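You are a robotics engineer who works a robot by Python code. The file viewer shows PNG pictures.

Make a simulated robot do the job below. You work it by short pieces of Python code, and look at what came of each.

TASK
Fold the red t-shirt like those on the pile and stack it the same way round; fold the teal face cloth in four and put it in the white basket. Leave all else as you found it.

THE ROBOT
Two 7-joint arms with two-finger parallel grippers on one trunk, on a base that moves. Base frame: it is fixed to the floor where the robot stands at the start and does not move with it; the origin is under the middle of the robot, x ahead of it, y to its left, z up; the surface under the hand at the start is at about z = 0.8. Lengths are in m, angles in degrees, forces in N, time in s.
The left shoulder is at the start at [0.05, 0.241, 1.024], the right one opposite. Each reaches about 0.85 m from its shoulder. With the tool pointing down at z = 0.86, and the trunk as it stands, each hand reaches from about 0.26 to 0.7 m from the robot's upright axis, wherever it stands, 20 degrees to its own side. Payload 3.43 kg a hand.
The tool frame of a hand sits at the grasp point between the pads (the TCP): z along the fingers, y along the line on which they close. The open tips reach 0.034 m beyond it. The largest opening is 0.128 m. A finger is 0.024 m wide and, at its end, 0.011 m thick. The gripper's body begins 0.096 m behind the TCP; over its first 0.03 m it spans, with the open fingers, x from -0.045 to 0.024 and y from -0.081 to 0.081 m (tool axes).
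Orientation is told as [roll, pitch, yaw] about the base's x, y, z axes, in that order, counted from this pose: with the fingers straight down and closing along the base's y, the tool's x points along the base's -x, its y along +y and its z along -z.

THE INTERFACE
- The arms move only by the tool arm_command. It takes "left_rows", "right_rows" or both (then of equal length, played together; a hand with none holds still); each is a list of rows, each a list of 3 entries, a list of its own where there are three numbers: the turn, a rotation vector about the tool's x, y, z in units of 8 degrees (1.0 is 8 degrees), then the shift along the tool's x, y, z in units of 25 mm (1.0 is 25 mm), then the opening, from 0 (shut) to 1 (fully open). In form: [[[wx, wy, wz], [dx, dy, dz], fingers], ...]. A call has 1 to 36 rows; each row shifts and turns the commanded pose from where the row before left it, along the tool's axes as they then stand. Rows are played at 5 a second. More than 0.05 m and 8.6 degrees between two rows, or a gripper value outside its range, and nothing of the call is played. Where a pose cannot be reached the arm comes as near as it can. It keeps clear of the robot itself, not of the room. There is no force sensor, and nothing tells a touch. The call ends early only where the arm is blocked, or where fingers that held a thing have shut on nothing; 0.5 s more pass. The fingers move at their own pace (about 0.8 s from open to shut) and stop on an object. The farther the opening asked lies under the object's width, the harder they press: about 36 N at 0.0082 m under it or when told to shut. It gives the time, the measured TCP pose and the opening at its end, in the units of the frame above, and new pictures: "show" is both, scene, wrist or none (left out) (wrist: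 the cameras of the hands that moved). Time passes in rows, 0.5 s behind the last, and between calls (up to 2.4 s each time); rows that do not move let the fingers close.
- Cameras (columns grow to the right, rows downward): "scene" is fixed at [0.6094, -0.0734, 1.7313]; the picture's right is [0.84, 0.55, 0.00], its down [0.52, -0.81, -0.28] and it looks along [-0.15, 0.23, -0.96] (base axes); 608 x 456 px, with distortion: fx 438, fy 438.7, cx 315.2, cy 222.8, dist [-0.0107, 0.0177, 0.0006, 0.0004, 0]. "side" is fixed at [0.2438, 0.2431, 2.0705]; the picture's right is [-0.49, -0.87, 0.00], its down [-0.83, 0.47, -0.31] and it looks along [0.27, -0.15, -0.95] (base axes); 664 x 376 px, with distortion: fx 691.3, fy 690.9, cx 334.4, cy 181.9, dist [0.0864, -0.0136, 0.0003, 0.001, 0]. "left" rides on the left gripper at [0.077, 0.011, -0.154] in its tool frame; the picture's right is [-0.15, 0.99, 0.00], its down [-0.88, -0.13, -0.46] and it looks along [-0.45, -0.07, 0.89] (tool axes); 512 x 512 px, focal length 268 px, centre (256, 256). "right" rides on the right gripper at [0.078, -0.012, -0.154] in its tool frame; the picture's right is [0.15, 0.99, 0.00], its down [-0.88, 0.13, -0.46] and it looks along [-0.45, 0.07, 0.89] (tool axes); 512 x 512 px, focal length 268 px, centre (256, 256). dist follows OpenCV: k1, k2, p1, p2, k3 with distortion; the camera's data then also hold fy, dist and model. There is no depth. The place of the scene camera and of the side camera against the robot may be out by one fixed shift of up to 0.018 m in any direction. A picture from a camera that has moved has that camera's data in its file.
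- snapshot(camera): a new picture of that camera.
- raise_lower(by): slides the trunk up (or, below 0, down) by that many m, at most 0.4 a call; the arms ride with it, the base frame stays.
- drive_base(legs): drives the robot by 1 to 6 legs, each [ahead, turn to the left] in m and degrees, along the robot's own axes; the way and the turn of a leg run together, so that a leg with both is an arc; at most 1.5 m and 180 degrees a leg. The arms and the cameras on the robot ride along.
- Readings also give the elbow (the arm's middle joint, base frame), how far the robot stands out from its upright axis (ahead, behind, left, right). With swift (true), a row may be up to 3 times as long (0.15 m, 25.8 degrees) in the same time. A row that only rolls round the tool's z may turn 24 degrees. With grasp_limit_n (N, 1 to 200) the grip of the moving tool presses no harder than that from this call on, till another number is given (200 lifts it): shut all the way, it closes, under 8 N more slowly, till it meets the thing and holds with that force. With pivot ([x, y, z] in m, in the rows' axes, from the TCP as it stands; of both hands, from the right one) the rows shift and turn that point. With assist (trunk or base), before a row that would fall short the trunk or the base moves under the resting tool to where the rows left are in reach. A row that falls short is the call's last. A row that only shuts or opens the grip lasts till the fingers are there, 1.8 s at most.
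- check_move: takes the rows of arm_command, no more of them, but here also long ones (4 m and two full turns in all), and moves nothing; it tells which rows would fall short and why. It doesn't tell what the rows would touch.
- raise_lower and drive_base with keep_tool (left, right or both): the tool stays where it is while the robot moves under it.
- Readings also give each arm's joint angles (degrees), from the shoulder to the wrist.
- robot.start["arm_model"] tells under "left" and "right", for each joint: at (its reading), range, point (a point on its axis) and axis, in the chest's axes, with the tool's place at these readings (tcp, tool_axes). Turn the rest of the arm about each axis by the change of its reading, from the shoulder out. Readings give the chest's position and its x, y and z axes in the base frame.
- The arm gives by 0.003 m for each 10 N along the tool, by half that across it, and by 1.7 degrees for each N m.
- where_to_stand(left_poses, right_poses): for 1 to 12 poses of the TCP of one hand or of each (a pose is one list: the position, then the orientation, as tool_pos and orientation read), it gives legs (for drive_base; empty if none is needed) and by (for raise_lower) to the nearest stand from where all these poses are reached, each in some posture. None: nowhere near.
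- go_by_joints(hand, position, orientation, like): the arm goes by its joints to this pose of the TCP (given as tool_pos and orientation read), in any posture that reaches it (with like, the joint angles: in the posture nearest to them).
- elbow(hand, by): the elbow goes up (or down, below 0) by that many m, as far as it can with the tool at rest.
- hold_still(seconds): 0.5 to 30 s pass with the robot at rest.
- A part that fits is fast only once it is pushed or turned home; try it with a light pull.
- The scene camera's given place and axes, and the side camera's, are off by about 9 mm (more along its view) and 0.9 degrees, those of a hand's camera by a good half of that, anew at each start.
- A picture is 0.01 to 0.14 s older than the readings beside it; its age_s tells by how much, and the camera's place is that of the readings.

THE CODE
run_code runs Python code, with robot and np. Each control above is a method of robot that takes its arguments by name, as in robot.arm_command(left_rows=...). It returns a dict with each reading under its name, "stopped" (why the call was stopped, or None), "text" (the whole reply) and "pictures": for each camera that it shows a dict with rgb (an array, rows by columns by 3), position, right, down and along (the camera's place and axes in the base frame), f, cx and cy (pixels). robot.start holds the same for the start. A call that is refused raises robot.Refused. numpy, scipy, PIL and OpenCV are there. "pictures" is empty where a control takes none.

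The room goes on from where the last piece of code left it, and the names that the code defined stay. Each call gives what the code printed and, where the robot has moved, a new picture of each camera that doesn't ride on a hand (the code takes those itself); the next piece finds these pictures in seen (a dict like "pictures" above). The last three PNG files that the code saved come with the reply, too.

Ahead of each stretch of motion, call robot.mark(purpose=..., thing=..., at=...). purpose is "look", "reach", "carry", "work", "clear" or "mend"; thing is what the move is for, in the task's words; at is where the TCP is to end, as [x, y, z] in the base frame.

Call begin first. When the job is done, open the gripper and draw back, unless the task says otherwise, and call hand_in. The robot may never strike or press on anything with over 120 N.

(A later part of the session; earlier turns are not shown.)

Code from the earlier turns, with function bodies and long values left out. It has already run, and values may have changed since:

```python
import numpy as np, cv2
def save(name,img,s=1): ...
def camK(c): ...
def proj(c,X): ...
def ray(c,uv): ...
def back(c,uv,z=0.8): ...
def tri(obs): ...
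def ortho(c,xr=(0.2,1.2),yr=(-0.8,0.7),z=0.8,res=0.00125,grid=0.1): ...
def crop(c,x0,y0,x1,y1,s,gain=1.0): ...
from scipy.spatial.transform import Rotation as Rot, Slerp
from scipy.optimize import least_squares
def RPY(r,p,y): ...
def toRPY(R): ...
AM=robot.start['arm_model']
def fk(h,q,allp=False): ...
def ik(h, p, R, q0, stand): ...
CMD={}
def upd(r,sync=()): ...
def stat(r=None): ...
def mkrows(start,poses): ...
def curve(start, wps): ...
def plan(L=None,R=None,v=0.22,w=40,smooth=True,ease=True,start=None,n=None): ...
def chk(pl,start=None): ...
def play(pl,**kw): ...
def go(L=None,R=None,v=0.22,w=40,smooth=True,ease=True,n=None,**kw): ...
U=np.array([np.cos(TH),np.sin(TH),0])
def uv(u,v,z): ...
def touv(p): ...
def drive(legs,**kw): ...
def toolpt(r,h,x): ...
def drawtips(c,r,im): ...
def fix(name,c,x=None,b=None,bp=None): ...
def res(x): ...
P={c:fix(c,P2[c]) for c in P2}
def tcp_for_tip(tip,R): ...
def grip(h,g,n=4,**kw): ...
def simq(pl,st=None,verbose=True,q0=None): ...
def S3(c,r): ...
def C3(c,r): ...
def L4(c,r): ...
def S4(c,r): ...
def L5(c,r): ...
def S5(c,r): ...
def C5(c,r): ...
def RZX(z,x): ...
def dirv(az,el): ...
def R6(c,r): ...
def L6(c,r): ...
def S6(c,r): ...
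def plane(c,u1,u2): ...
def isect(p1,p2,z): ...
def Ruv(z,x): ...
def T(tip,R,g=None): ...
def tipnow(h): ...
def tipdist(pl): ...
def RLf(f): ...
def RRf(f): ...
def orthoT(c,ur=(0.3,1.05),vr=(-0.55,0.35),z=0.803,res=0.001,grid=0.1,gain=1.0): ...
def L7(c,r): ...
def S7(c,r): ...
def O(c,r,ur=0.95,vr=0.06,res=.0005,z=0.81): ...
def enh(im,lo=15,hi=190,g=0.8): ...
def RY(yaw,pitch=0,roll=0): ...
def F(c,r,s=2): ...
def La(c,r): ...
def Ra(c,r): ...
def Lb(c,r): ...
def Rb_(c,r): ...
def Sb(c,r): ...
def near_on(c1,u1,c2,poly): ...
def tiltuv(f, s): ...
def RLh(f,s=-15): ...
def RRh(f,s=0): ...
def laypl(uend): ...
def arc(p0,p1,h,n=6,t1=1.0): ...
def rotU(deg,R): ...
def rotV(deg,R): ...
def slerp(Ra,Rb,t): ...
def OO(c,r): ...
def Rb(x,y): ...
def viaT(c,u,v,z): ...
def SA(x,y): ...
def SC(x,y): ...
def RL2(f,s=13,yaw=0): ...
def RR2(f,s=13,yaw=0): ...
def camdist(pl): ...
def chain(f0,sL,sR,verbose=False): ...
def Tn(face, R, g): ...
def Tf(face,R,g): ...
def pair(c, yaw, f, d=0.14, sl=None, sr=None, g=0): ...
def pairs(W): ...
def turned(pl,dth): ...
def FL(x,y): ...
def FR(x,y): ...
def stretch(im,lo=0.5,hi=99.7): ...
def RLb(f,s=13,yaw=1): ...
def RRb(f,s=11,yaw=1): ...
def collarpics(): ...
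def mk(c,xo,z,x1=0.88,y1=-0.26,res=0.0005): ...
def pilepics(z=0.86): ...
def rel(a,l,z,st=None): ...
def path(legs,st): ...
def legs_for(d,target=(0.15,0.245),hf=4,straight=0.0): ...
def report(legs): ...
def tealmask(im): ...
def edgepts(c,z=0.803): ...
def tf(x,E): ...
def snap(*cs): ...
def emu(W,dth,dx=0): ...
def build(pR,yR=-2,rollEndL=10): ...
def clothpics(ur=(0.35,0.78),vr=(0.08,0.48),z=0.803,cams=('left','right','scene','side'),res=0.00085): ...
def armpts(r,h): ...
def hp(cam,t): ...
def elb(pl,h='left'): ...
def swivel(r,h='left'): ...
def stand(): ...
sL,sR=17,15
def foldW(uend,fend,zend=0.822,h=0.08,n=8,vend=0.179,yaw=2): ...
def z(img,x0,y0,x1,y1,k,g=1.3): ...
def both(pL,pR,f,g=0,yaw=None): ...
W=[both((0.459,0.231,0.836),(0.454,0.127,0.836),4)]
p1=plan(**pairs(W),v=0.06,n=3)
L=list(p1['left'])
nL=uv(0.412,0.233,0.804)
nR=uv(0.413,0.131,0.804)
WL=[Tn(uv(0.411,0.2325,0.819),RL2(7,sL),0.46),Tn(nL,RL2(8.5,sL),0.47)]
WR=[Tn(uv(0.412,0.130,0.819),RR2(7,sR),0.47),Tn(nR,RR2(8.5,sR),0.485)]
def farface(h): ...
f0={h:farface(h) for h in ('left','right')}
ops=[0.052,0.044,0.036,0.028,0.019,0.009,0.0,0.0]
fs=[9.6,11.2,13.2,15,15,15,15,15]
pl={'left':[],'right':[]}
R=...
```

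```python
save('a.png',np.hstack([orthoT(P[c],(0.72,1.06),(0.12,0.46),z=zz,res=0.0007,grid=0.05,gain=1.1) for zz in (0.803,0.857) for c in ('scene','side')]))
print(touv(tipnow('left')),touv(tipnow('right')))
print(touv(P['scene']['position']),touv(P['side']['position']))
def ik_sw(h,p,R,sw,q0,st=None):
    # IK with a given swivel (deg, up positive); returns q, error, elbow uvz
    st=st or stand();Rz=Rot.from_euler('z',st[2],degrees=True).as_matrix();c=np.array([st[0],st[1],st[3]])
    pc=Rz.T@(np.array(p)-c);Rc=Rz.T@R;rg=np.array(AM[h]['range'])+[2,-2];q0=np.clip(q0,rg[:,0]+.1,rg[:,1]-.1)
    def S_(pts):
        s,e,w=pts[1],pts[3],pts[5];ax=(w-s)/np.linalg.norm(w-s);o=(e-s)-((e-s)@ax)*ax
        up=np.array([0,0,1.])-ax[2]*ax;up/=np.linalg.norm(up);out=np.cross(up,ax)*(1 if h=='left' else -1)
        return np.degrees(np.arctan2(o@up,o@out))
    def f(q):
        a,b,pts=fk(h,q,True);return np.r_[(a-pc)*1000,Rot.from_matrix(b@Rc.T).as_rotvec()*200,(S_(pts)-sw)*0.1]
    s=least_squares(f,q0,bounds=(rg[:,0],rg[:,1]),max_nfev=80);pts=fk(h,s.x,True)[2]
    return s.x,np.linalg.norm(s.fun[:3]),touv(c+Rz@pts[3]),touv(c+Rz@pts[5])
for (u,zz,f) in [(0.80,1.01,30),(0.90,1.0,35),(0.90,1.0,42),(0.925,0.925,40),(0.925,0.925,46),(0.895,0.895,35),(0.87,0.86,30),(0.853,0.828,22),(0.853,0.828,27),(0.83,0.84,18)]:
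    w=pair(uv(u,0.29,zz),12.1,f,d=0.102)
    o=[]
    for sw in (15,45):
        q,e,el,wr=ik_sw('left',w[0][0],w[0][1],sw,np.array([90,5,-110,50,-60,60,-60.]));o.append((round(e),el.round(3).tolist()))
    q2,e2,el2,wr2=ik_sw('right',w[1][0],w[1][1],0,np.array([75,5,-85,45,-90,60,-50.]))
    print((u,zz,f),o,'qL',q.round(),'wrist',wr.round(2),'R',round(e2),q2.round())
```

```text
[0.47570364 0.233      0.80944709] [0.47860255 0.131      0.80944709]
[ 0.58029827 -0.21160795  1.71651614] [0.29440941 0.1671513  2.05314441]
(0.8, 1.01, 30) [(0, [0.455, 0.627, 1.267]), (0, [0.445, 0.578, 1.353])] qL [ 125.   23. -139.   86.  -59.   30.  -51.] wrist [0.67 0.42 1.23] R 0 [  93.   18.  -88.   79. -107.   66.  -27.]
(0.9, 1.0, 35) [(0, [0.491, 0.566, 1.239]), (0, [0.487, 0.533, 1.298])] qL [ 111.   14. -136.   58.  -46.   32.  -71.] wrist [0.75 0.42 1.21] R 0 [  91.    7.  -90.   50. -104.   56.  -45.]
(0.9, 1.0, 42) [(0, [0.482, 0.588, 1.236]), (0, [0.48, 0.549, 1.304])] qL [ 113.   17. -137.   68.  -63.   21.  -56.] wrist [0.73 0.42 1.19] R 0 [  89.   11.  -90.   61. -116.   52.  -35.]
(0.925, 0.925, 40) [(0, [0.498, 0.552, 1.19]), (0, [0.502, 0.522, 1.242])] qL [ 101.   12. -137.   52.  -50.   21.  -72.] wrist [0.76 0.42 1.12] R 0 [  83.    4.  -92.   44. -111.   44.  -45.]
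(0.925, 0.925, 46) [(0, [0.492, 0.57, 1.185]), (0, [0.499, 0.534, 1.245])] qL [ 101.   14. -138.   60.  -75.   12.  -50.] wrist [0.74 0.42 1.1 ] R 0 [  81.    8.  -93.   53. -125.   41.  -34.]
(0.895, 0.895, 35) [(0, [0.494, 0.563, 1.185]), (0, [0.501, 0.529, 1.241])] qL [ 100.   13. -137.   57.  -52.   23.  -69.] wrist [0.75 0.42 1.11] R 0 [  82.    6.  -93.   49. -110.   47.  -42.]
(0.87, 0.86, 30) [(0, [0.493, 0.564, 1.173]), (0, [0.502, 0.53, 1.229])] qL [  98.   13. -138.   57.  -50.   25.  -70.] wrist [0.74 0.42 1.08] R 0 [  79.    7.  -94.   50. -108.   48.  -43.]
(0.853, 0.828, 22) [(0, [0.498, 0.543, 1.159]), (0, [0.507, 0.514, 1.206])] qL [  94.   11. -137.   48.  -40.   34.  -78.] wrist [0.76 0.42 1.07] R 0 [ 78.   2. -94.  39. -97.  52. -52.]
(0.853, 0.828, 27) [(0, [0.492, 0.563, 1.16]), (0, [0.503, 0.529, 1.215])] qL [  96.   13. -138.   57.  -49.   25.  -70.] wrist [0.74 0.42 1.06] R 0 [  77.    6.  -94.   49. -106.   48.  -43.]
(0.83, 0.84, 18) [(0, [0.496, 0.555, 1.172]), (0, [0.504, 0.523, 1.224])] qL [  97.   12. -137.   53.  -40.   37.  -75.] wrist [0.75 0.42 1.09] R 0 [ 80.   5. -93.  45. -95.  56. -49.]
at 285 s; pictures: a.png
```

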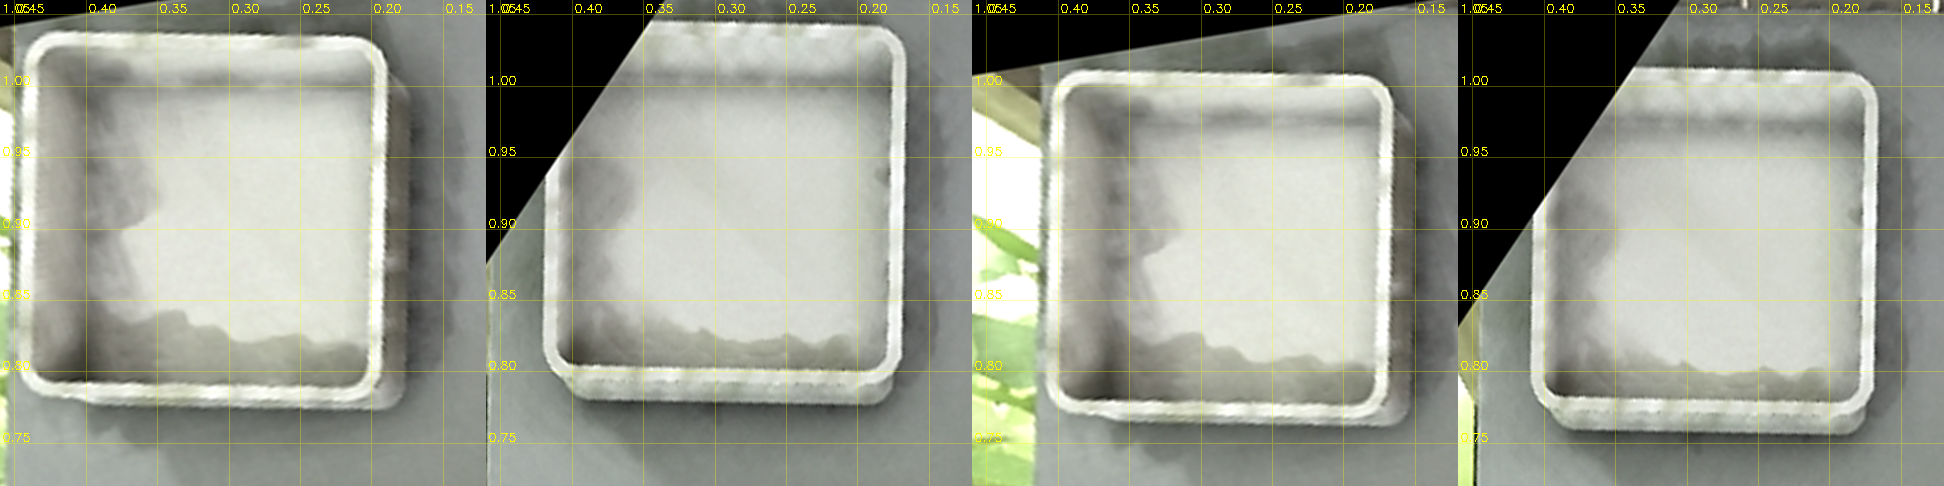

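```python
def pk(u,v,zz,f,g=0):
    return T(uv(u-0.0015,v+0.051,zz),RL2(f,sL),g),T(uv(u+0.0015,v-0.051,zz),RR2(f,sR),g)
W=[pk(0.487,0.182,0.855,15),pk(0.525,0.184,0.905,15),pk(0.59,0.198,0.955,17),pk(0.69,0.24,1.0,23),pk(0.80,0.278,1.01,30),pk(0.89,0.287,0.995,36)]
pl=plan(**pairs(W),v=[0.1,0.15,0.2,0.22,0.22,0.16])
print(len(pl['left']),chk(pl),camdist(pl).min())
robot.mark(purpose='carry',thing='folded teal face cloth to the white basket',at=[float(x) for x in pk(0.853,0.287,0.83,22)[0][0]])
if 'every row' in chk(pl):
    r=play(pl);stat(r);print(armpts(r,'left')[3].round(3),swivel(r))
    for h in ('left','right'): print(h,(np.array(r[h+'_tool_pos'])-CMD[h][0]).round(4))
    clothpics(ur=(0.72,1.06),vr=(0.12,0.46),res=0.0007,z=0.857)
    save('b.png',np.hstack([z(P['scene']['rgb'],440,60,608,260,4,1.2),z(P['side']['rgb'],0,100,200,300,4,1.2)]))
```

```text
16 every row is in reach 0.057
t 288.7 stopped None base [0.1042, 0.2471, 13.7] chest [0.108, 0.2484, 1.1994]
  left [0.7785 0.5242 1.0191] [-36.7  14.   91.8] open 0.0086 cmd [0.7771 0.5225 1.0213] q [102.1, 22.7, -113.2, 63.1, -77.8, 40.5, -57.4]
  right [0.8066 0.4054 1.0234] [ 36.8  12.2 -68.8] open 0.0115 cmd [0.8052 0.405  1.0216] q [84.8, 8.7, -77.1, 55.6, -116.6, 61.5, -45.0]
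[0.487 0.573 1.253] (21.5, 0.142)
left [ 0.0014  0.0017 -0.0022]
right [0.0014 0.0004 0.0018]
at 289 s; pictures: scene, side, a.png, c.png, b.png
```

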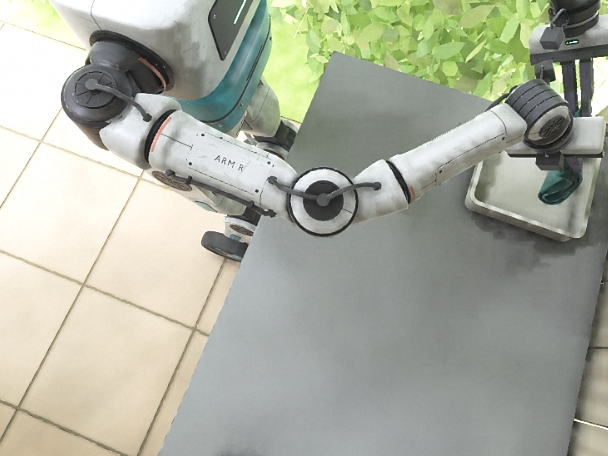

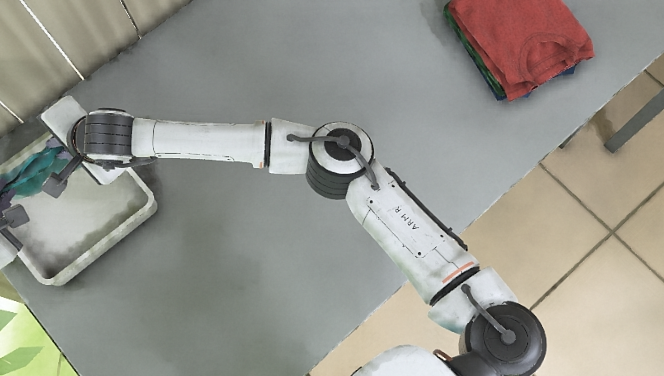

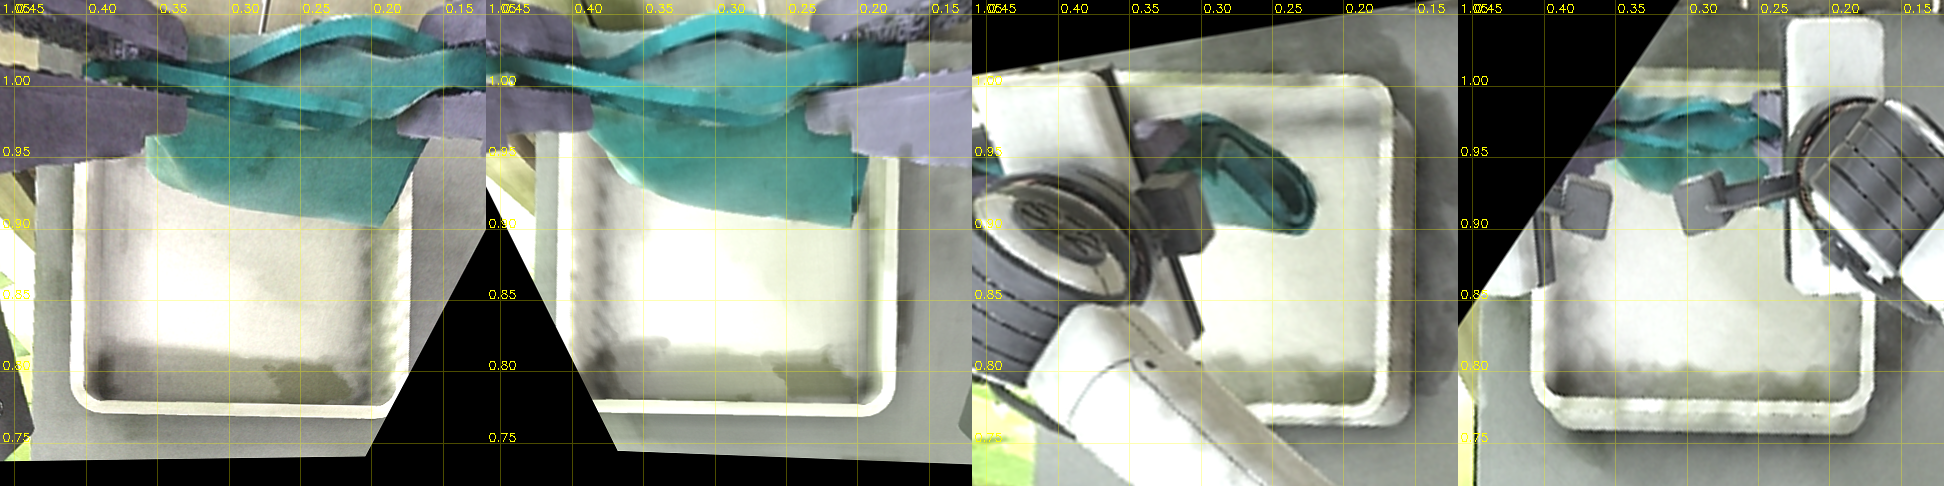

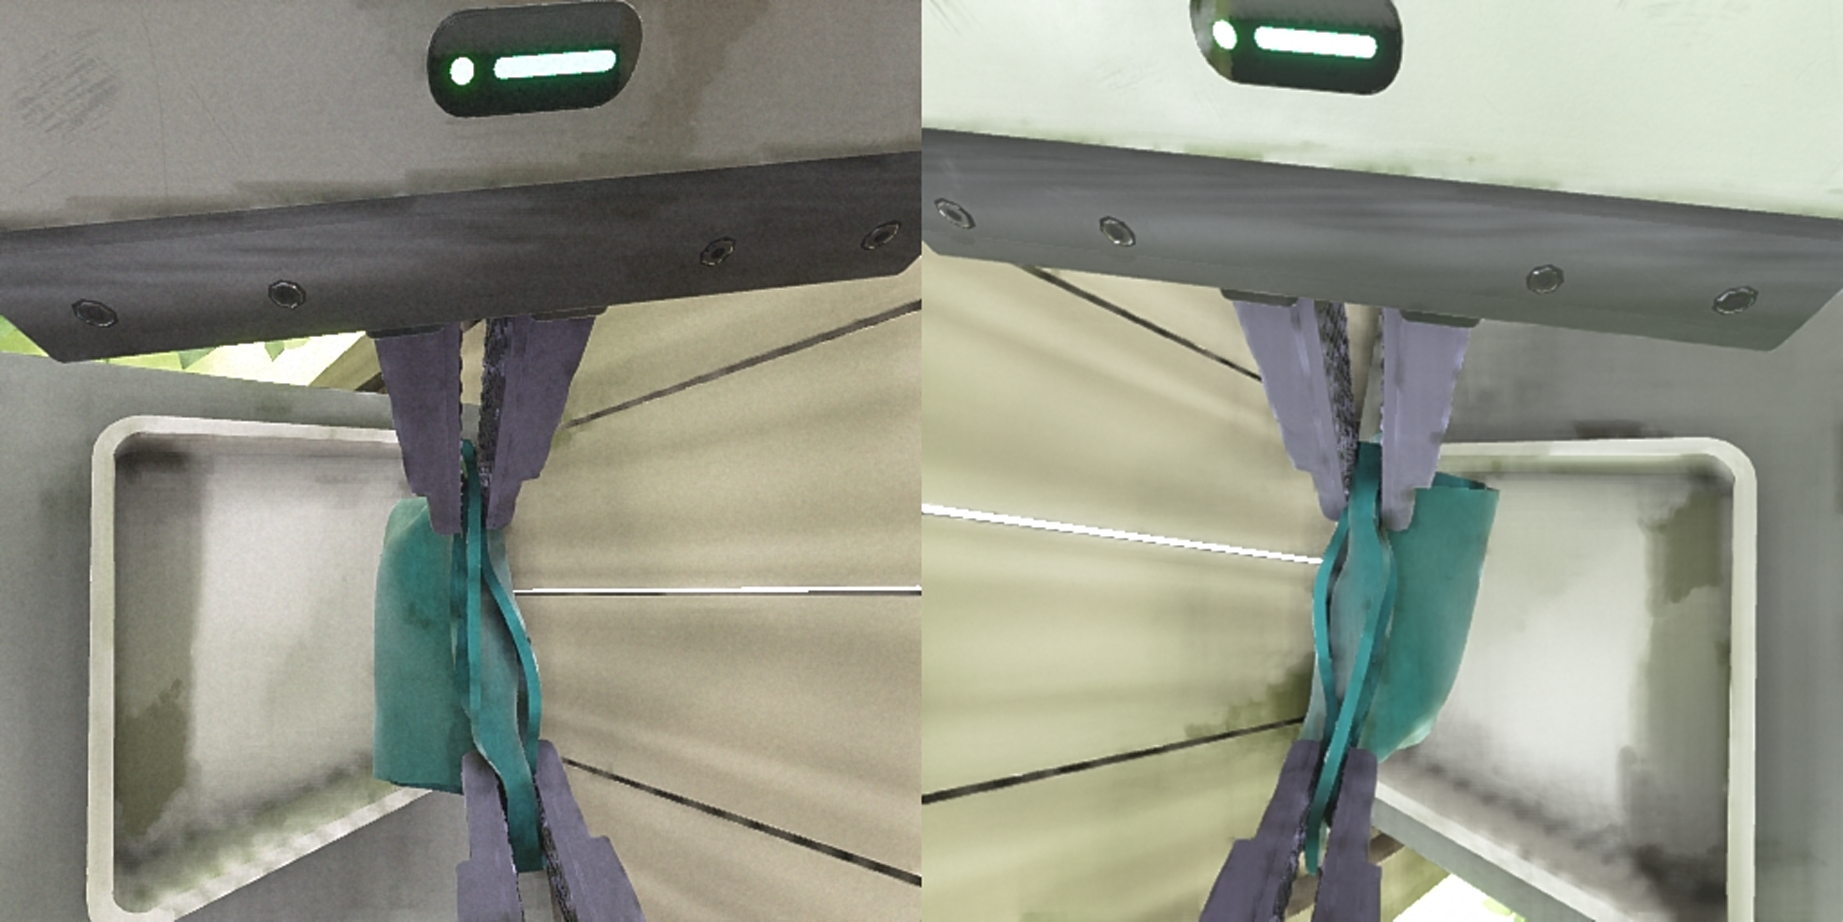

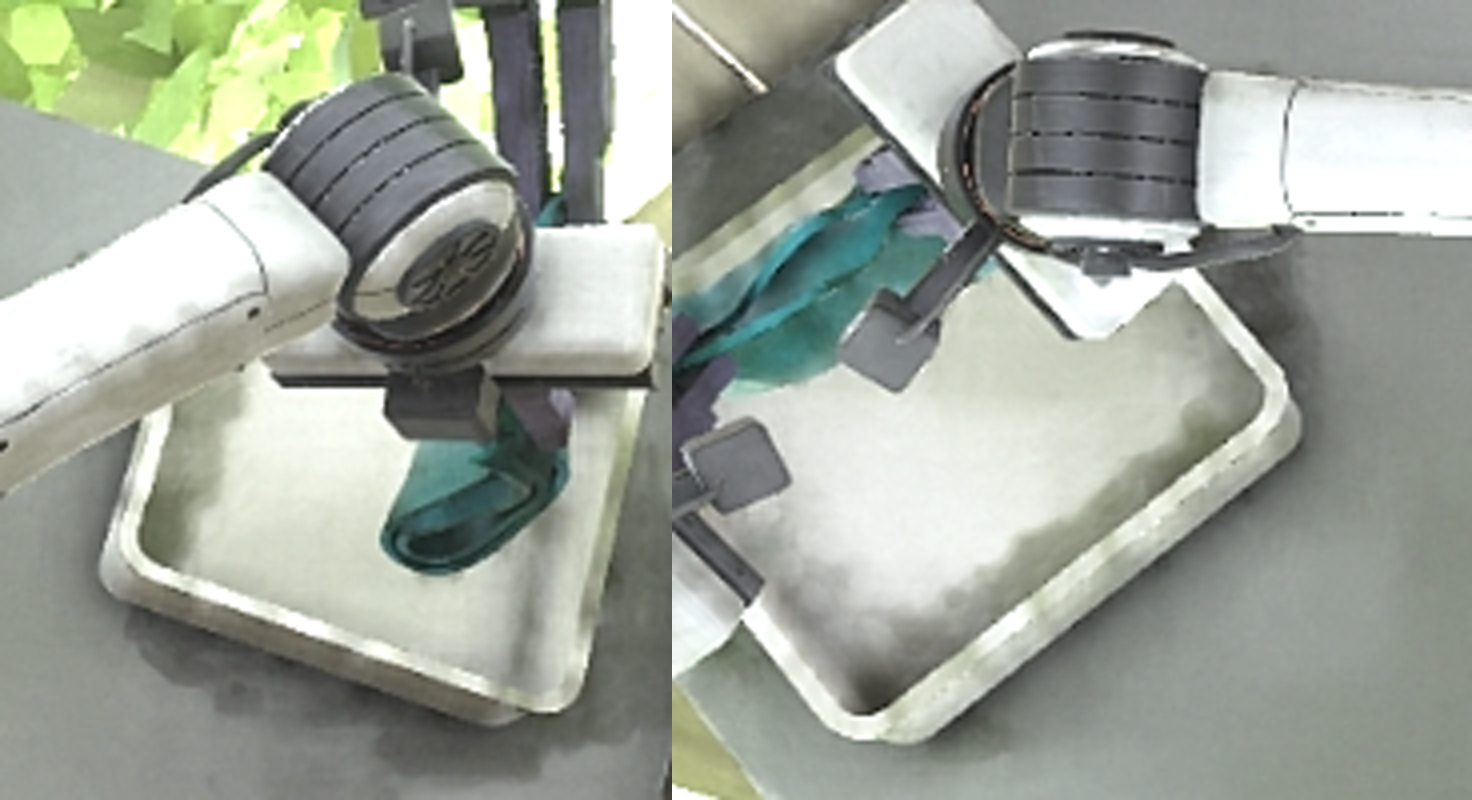

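```python
X,e=tri([(P['left'],FL(375,778)),(P['right'],FR(1498,490)),(P['scene'],(440+400/4,60+560/4))]);print(touv(X),e)
X,e=tri([(P['left'],FL(375,778)),(P['right'],FR(1498,490))]);print(touv(X),e)
X,e=tri([(P['left'],FL(398,502)),(P['right'],FR(1418,743))]);print(touv(X),e)
# rim corners from the hand cameras
for zz in (0.85,0.857,0.864):
    print(zz,[touv(back(P['left'],FL(*p),zz)).round(3) for p in ((115,600),(92,600),(250,441))],[touv(back(P['right'],FR(*p),zz)).round(3) for p in ((1732,600),(1757,600),(1600,455))])
print(touv(tipnow('left')),touv(tipnow('right')))
```

```text
[0.89235196 0.20741866 0.88408173] [0.0035425221192099897, 0.00360467105615377, 0.005834639862362906]
[0.88149626 0.21281624 0.90018145] [4.6650499885975233e-05, 4.6650499885920705e-05]
[0.91123716 0.35053513 0.90465055] [0.00024286732575169907, 0.00024286732575156108]
0.85 [array([0.779, 0.319, 0.85 ]), array([0.771, 0.32 , 0.85 ]), array([0.847, 0.4  , 0.85 ])] [array([0.779, 0.254, 0.85 ]), array([0.769, 0.253, 0.85 ]), array([0.842, 0.18 , 0.85 ])]
0.857 [array([0.779, 0.319, 0.857]), array([0.77 , 0.32 , 0.857]), array([0.845, 0.398, 0.857])] [array([0.778, 0.255, 0.857]), array([0.769, 0.253, 0.857]), array([0.84 , 0.182, 0.857])]
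0.864 [array([0.779, 0.319, 0.864]), array([0.77 , 0.321, 0.864]), array([0.843, 0.396, 0.864])] [array([0.778, 0.255, 0.864]), array([0.769, 0.253, 0.864]), array([0.839, 0.184, 0.864])]
[0.8885 0.338  0.995 ] [0.8915 0.236  0.995 ]
at 289 s; pictures: none, as the robot has not moved
```

```python
W=[pk(0.925,0.291,0.972,41),pk(0.947,0.293,0.932,44),pk(0.925,0.293,0.908,39),pk(0.895,0.293,0.886,33),pk(0.873,0.293,0.859,27),pk(0.864,0.293,0.839,24)]
for w in W:
    q,e,el,wr=ik_sw('left',w[0][0],w[0][1],42,np.array([90,5,-110,50,-60,60,-60.]));print(round(e),q.round(),el.round(3))
pl=plan(**pairs(W),v=0.08)
print(len(pl['left']),chk(pl),camdist(pl).min())
robot.mark(purpose='carry',thing='folded teal face cloth into the white basket',at=[float(x) for x in W[-1][0][0]])
r=robot.elbow(hand='left',by=0.055);upd(r);stat(r);print(armpts(r,'left')[3].round(3),swivel(r))
print(chk(pl))
```

```text
0 [ 106.   15. -134.   57.  -57.   24.  -67.] [0.495 0.535 1.268]
0 [  98.   12. -134.   49.  -54.   19.  -73.] [0.505 0.521 1.229]
0 [  98.   13. -134.   51.  -53.   23.  -72.] [0.504 0.525 1.227]
0 [  98.   14. -134.   54.  -52.   26.  -71.] [0.503 0.531 1.229]
0 [  96.   13. -134.   52.  -48.   31.  -74.] [0.504 0.527 1.219]
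0 [  94.   12. -134.   49.  -45.   34.  -76.] [0.506 0.522 1.207]
14 every row is in reach 0.057
t 290.8 stopped None base [0.1042, 0.2471, 13.7] chest [0.108, 0.2481, 1.1996]
  left [0.7794 0.5238 1.0197] [-36.8  13.9  91.8] open 0.0086 cmd [0.7771 0.5225 1.0213] q [113.6, 14.4, -139.9, 62.8, -44.9, 28.1, -69.6]
  right [0.8069 0.4047 1.0223] [ 36.8  12.1 -68.8] open 0.0115 cmd [0.8052 0.405  1.0216] q [84.7, 8.8, -77.2, 55.7, -116.8, 61.4, -44.9]
[0.484 0.534 1.307] (48.2, 0.142)
every row is in reach
at 291 s; pictures: scene, side
```

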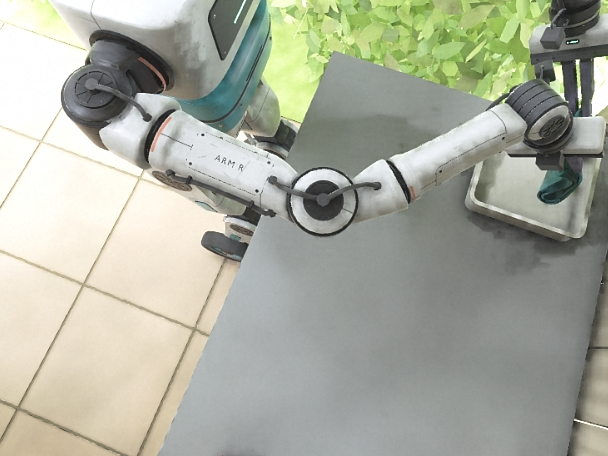

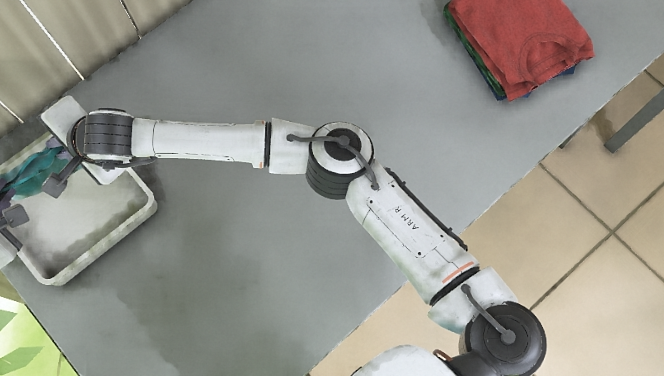

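```python
pl=plan(**pairs(W[:5]),v=0.09)
print(len(pl['left']),chk(pl),camdist(pl).min())
if 'every row' in chk(pl):
    r=play(pl);stat(r);print(armpts(r,'left')[3].round(3),swivel(r))
    for h in ('left','right'): print(h,(np.array(r[h+'_tool_pos'])-CMD[h][0]).round(4))
    clothpics(ur=(0.72,1.06),vr=(0.12,0.46),res=0.0007,z=0.82)
    save('b.png',np.hstack([z(P['scene']['rgb'],440,60,608,260,4,1.2),z(P['side']['rgb'],0,100,200,300,4,1.2)]))
```

```text
12 every row is in reach 0.057
t 294.0 stopped None base [0.1042, 0.2471, 13.7] chest [0.108, 0.2483, 1.2001]
  left [0.765  0.5271 0.8863] [-27.9  15.3  94. ] open 0.0083 cmd [0.7635 0.5257 0.888 ] q [92.2, 15.8, -123.8, 50.9, -59.7, 35.1, -70.5]
  right [0.7929 0.4079 0.8892] [ 28.   13.5 -70.8] open 0.0115 cmd [0.7916 0.4082 0.8883] q [74.7, 2.1, -78.4, 40.8, -113.6, 55.1, -52.5]
[0.503 0.539 1.201] (31.5, 0.113)
left [ 0.0015  0.0014 -0.0017]
right [ 0.0013 -0.0003  0.0009]
at 294 s; pictures: scene, side, a.png, c.png, b.png
```

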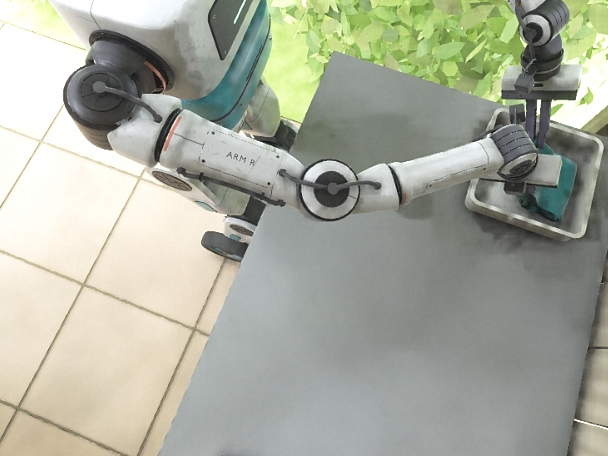

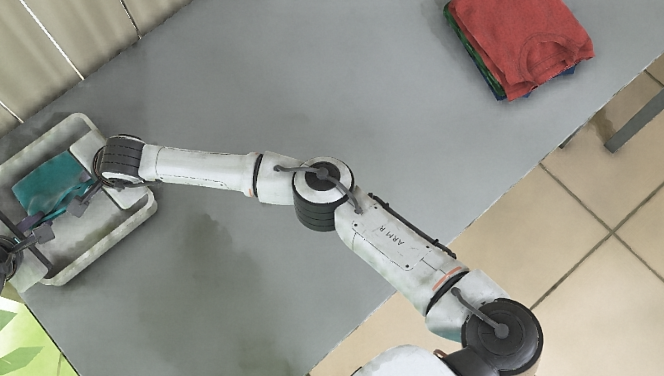

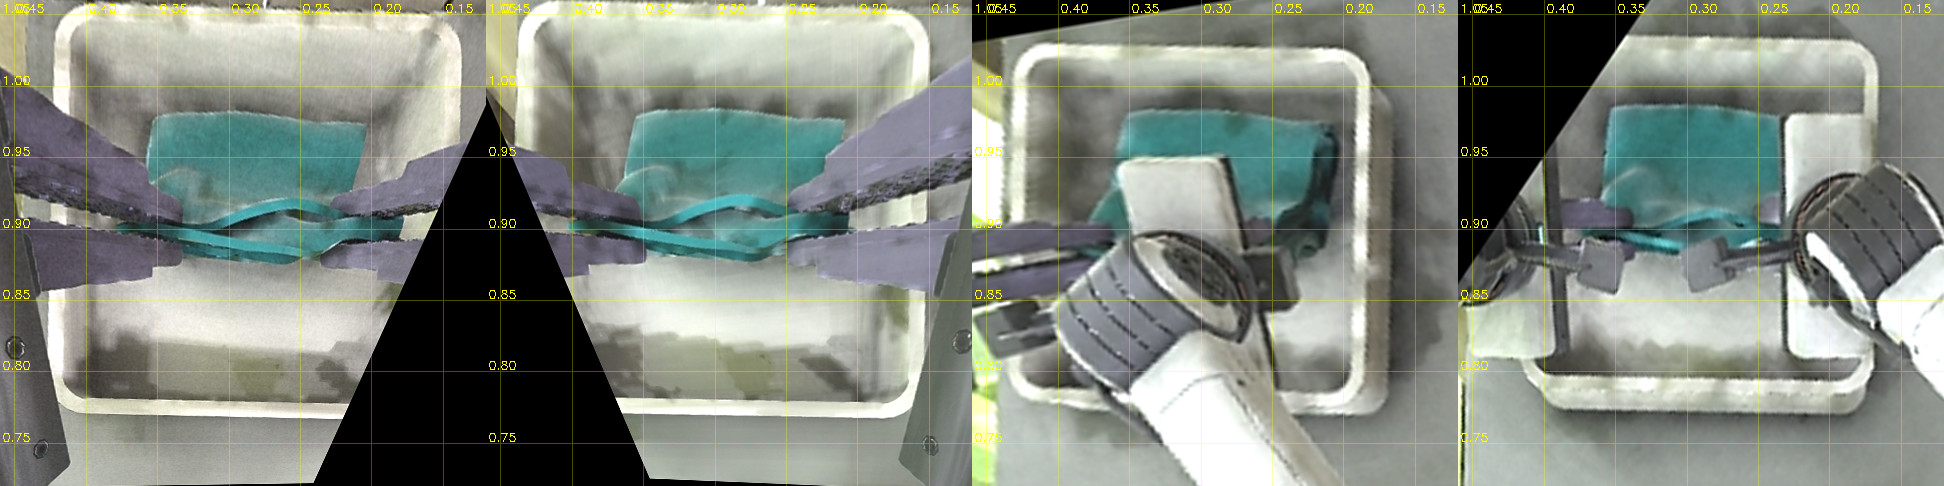

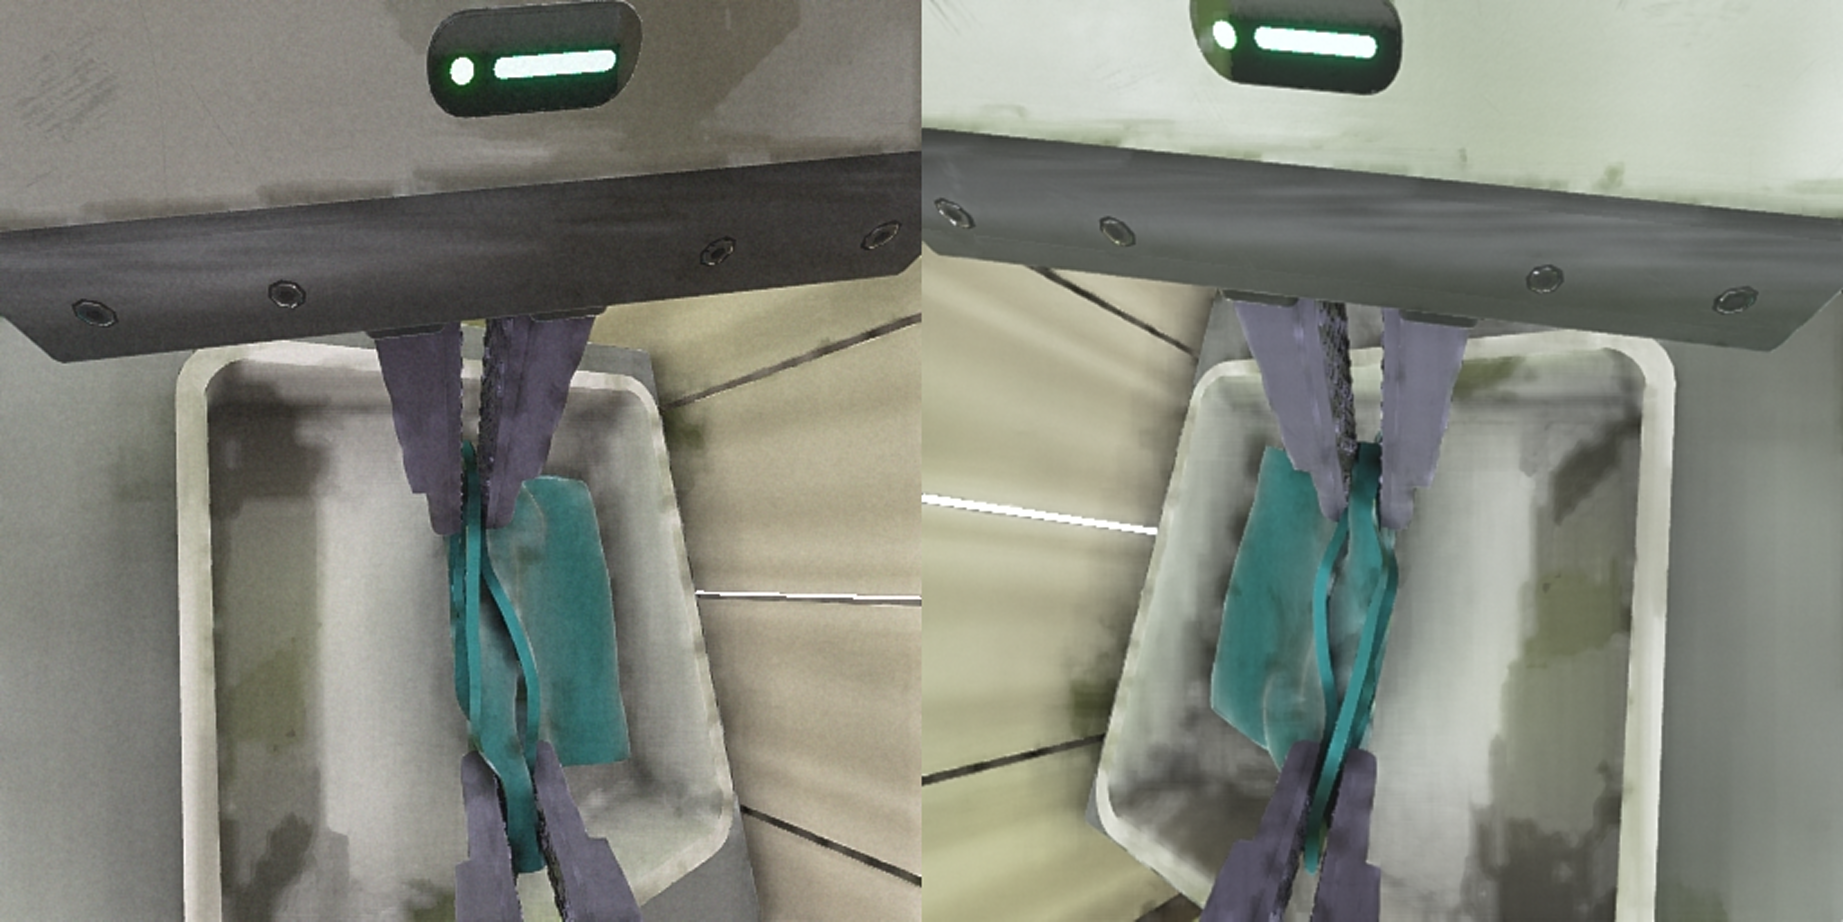

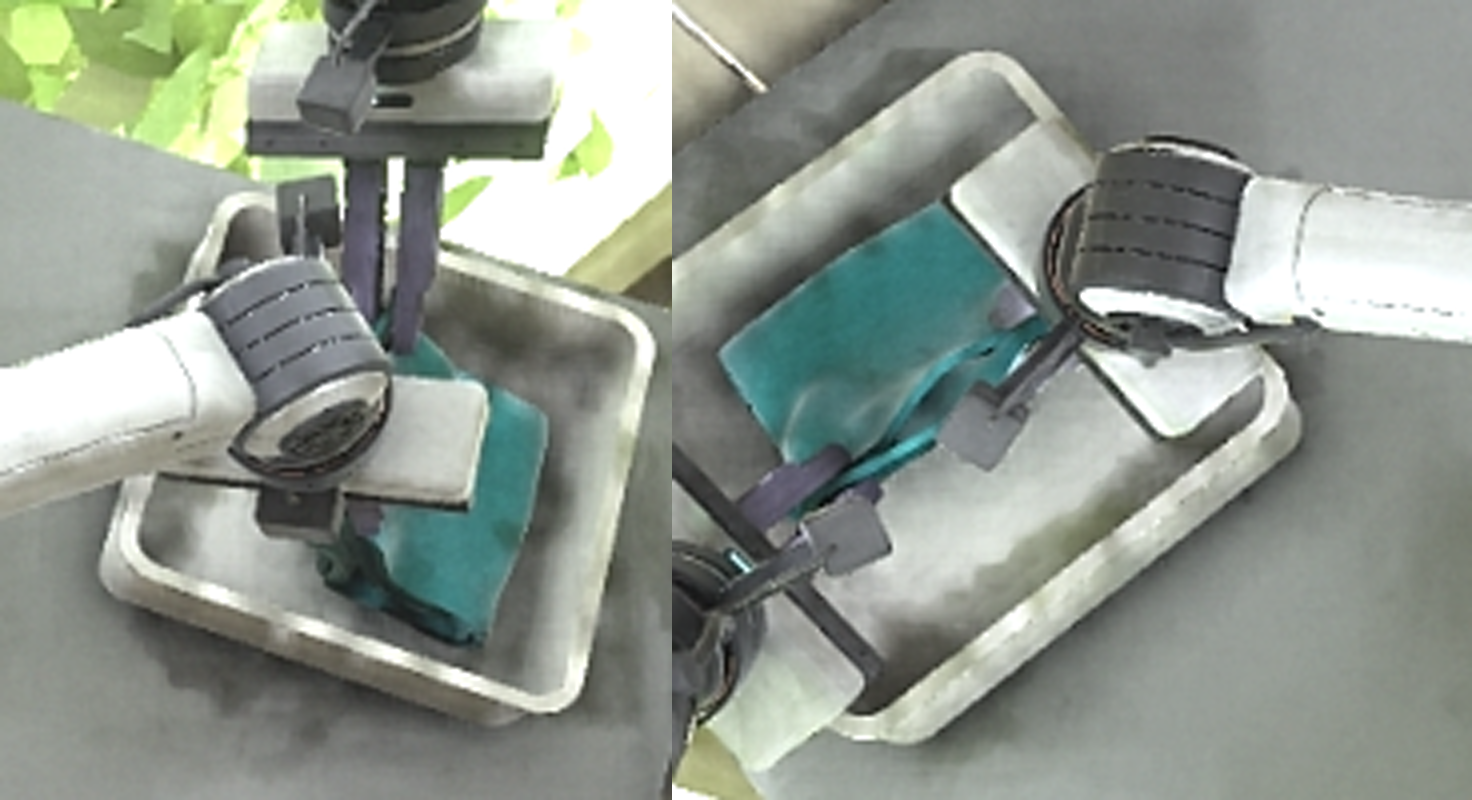

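```python
p1=plan(**pairs([pk(0.860,0.293,0.837,21)]),v=0.06,n=3)
L=list(p1['left']);R=list(p1['right'])
for t in (0.35,0.75,1.0):
    o=0.010+0.034*t
    L.append(Tf(uv(0.863-0.002*t,0.344,0.839),RL2(21-4*t,sL),o/0.128))
    R.append(Tf(uv(0.866-0.006*t,0.242,0.839),RR2(21-4*t,sR),o/0.128))
pl={'left':L,'right':R}
for w in L:
    q,e,el,wr=ik_sw('left',w[0],w[1],26,np.array([90,5,-110,50,-60,60,-60.]));print(round(e),q.round(),el.round(3))
print(chk(pl),camdist(pl).min(),elb(pl,'right')[1][:,3])
robot.mark(purpose='carry',thing='set the folded teal face cloth down in the white basket',at=[float(x) for x in L[-1][0]])
if 'every row' in chk(pl):
    r=play(pl);stat(r);print(armpts(r,'left')[3].round(3),swivel(r))
    for h in ('left','right'): print(h,(np.array(r[h+'_tool_pos'])-CMD[h][0]).round(4))
    clothpics(ur=(0.72,1.06),vr=(0.12,0.46),res=0.0007,z=0.82)
    save('b.png',np.hstack([z(P['scene']['rgb'],440,60,608,260,4,1.2),z(P['side']['rgb'],0,100,200,300,4,1.2)]))
```

```text
0 [  90.   16. -118.   50.  -66.   39.  -68.] [0.501 0.542 1.19 ]
0 [  89.   15. -118.   47.  -62.   42.  -71.] [0.503 0.534 1.183]
0 [  88.   14. -118.   45.  -61.   43.  -73.] [0.504 0.529 1.18 ]
0 [  88.   14. -118.   45.  -60.   45.  -73.] [0.503 0.53  1.18 ]
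0 [  88.   14. -118.   45.  -60.   46.  -72.] [0.503 0.531 1.181]
0 [  88.   14. -118.   46.  -60.   47.  -72.] [0.503 0.531 1.181]
every row is in reach 0.057 [39. 34. 31. 33. 35. 36.]
t 296.4 stopped None base [0.1042, 0.2471, 13.7] chest [0.1079, 0.2483, 1.2001]
  left [0.7396 0.5209 0.8624] [-17.6  16.5  97.1] open 0.0445 cmd [0.7378 0.5202 0.8637] q [88.8, 13.7, -120.8, 44.4, -55.5, 46.1, -74.0]
  right [0.7641 0.401  0.8653] [ 17.7  14.4 -73.2] open 0.0445 cmd [0.7621 0.4019 0.864 ] q [73.9, -0.5, -76.4, 35.0, -107.5, 62.0, -57.2]
[0.505 0.527 1.183] (28.8, 0.097)
left [ 0.0018  0.0007 -0.0013]
right [ 0.002  -0.0009  0.0013]
at 296 s; pictures: scene, side, a.png, c.png, b.png
```

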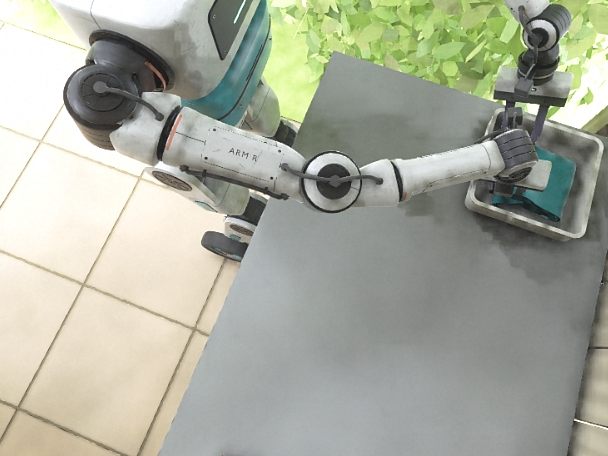

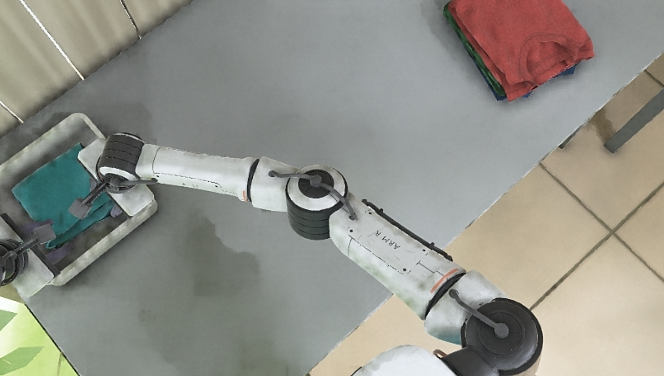

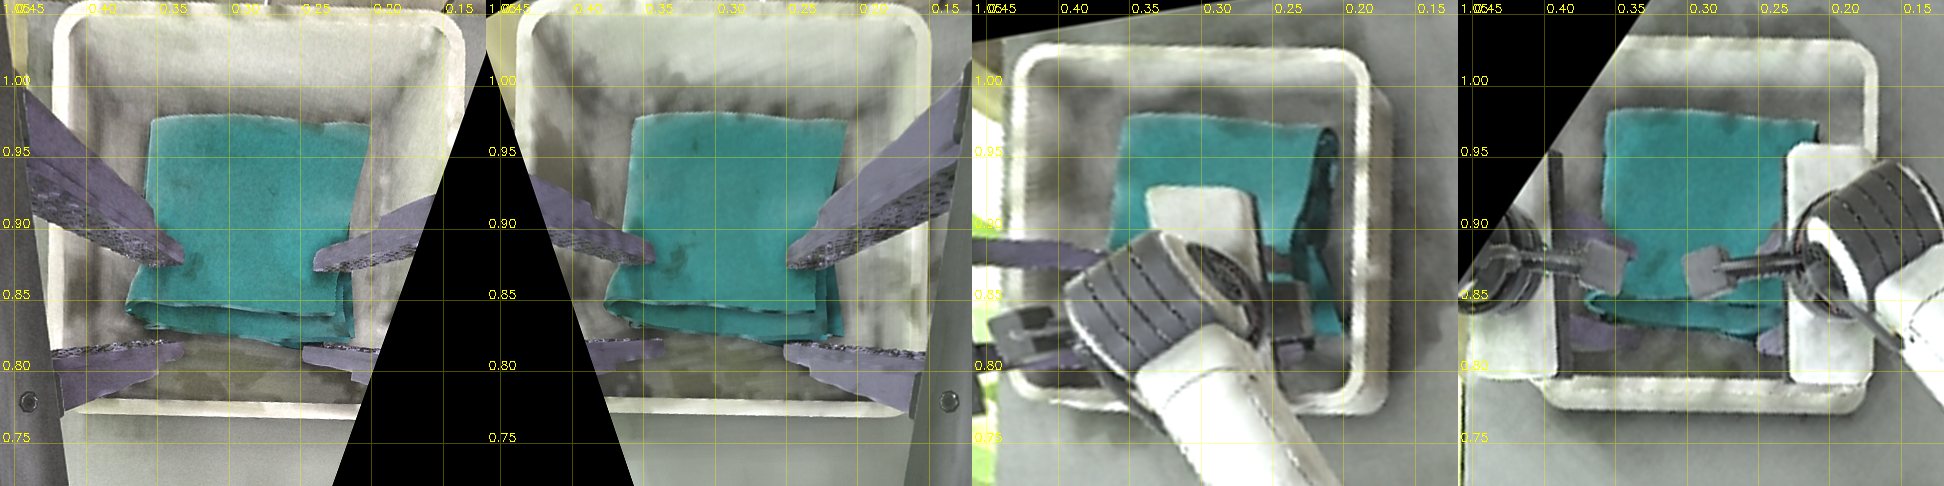

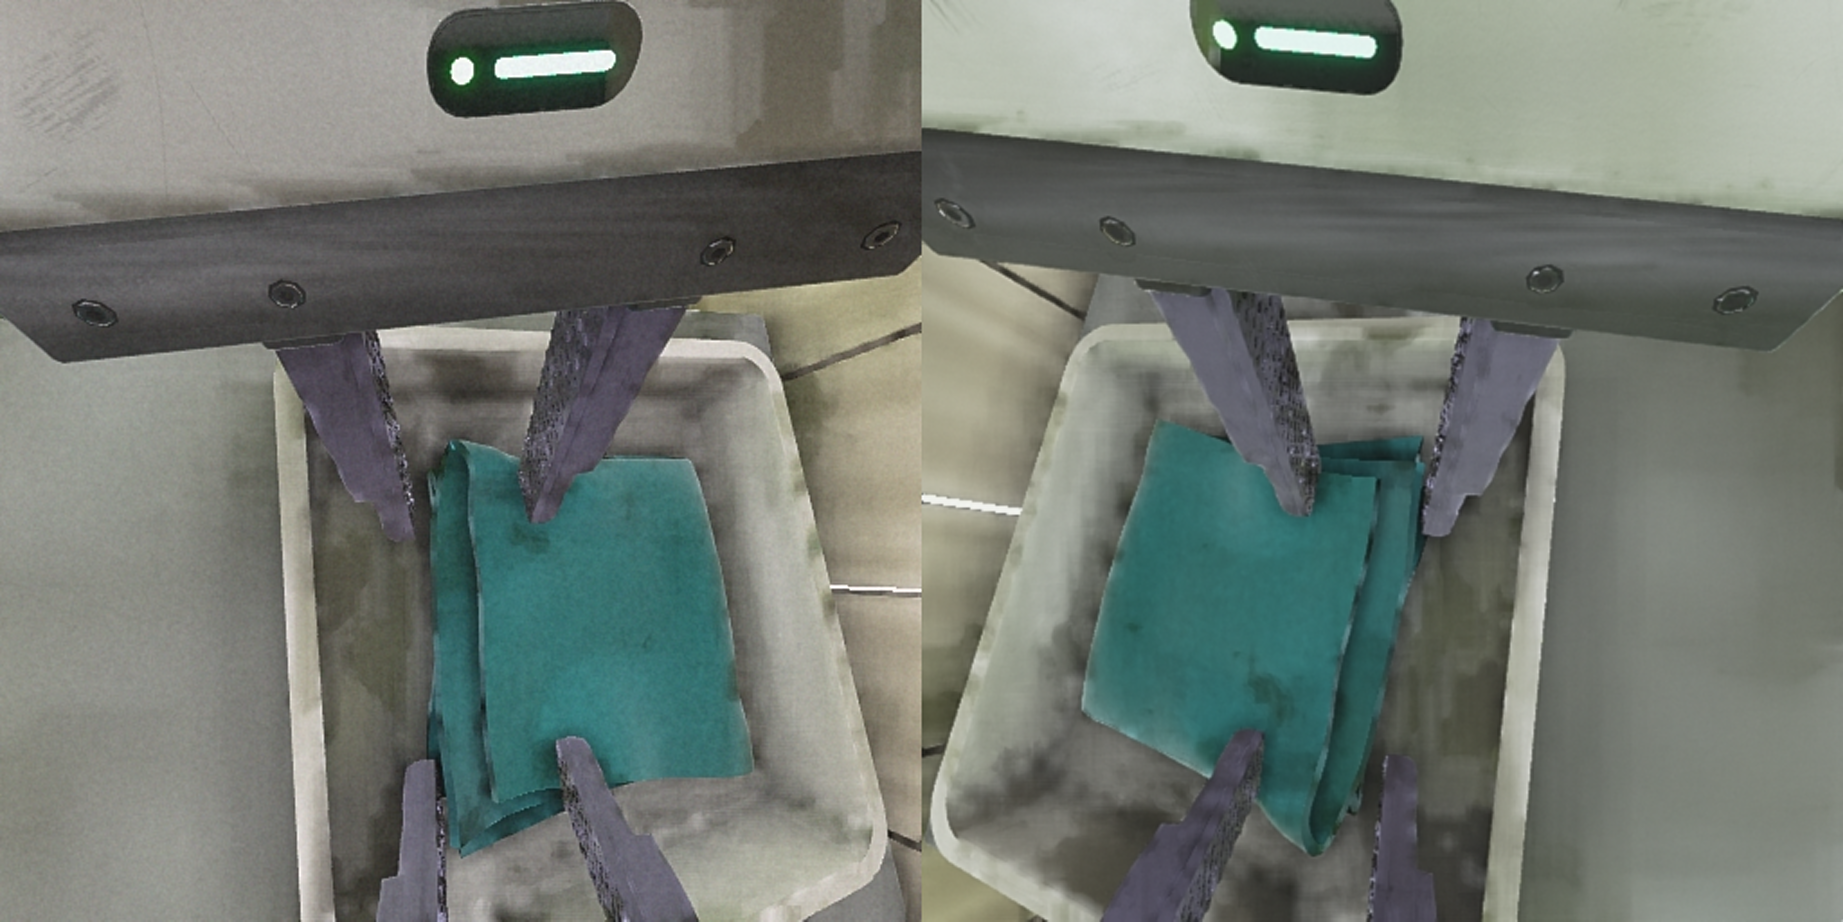

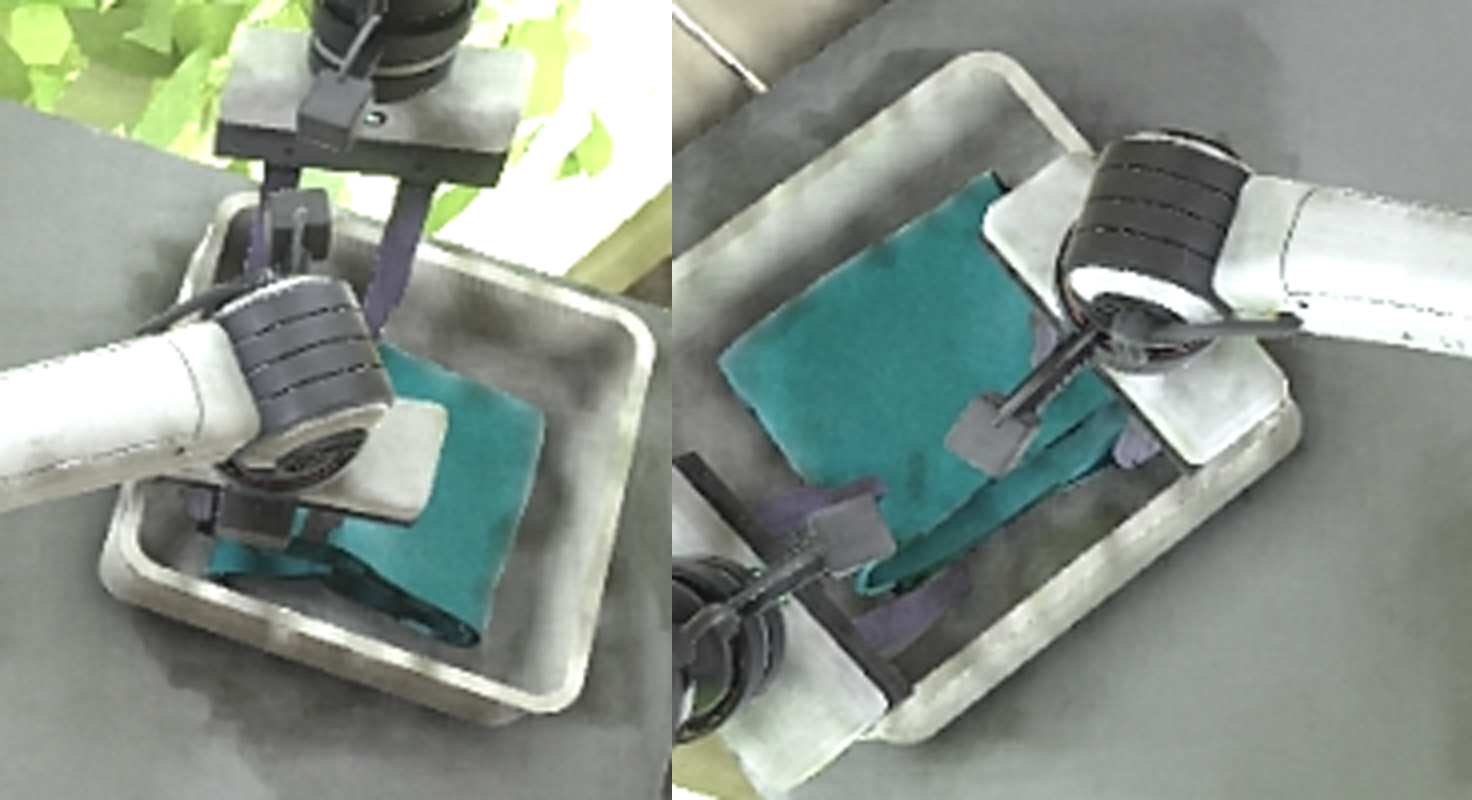

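```python
for nm,a,b in (('left corner',(455,440),(1315,853)),('top right',(494,802),(1376,478)),('third right',(460,855),(1422,463)),('far right',(752,773),(1160,421)),('far left',(692,460),(1083,710))):
    X,e=tri([(P['left'],FL(*a)),(P['right'],FR(*b))]);print(nm,touv(X).round(3),np.round(e,4))
Li=P['left']['rgb'][::-1,::-1];Ri=P['right']['rgb'][::-1,::-1]
save('c.png',np.hstack([z(Li,210,220,440,490,4,1.5),z(Ri,70,220,300,490,4,1.5)]))
save('b.png',z(P['scene']['rgb'],480,140,590,235,9,1.6))
```

```text
left corner [0.841 0.37  0.832] [0.0004 0.0004]
top right [0.837 0.232 0.833] [0.0016 0.0016]
third right [0.817 0.227 0.844] [0.0002 0.0002]
far right [0.949 0.215 0.842] [0.0005 0.0005]
far left [0.971 0.353 0.826] [0.0003 0.0003]
at 296 s; pictures: c.png, b.png
```

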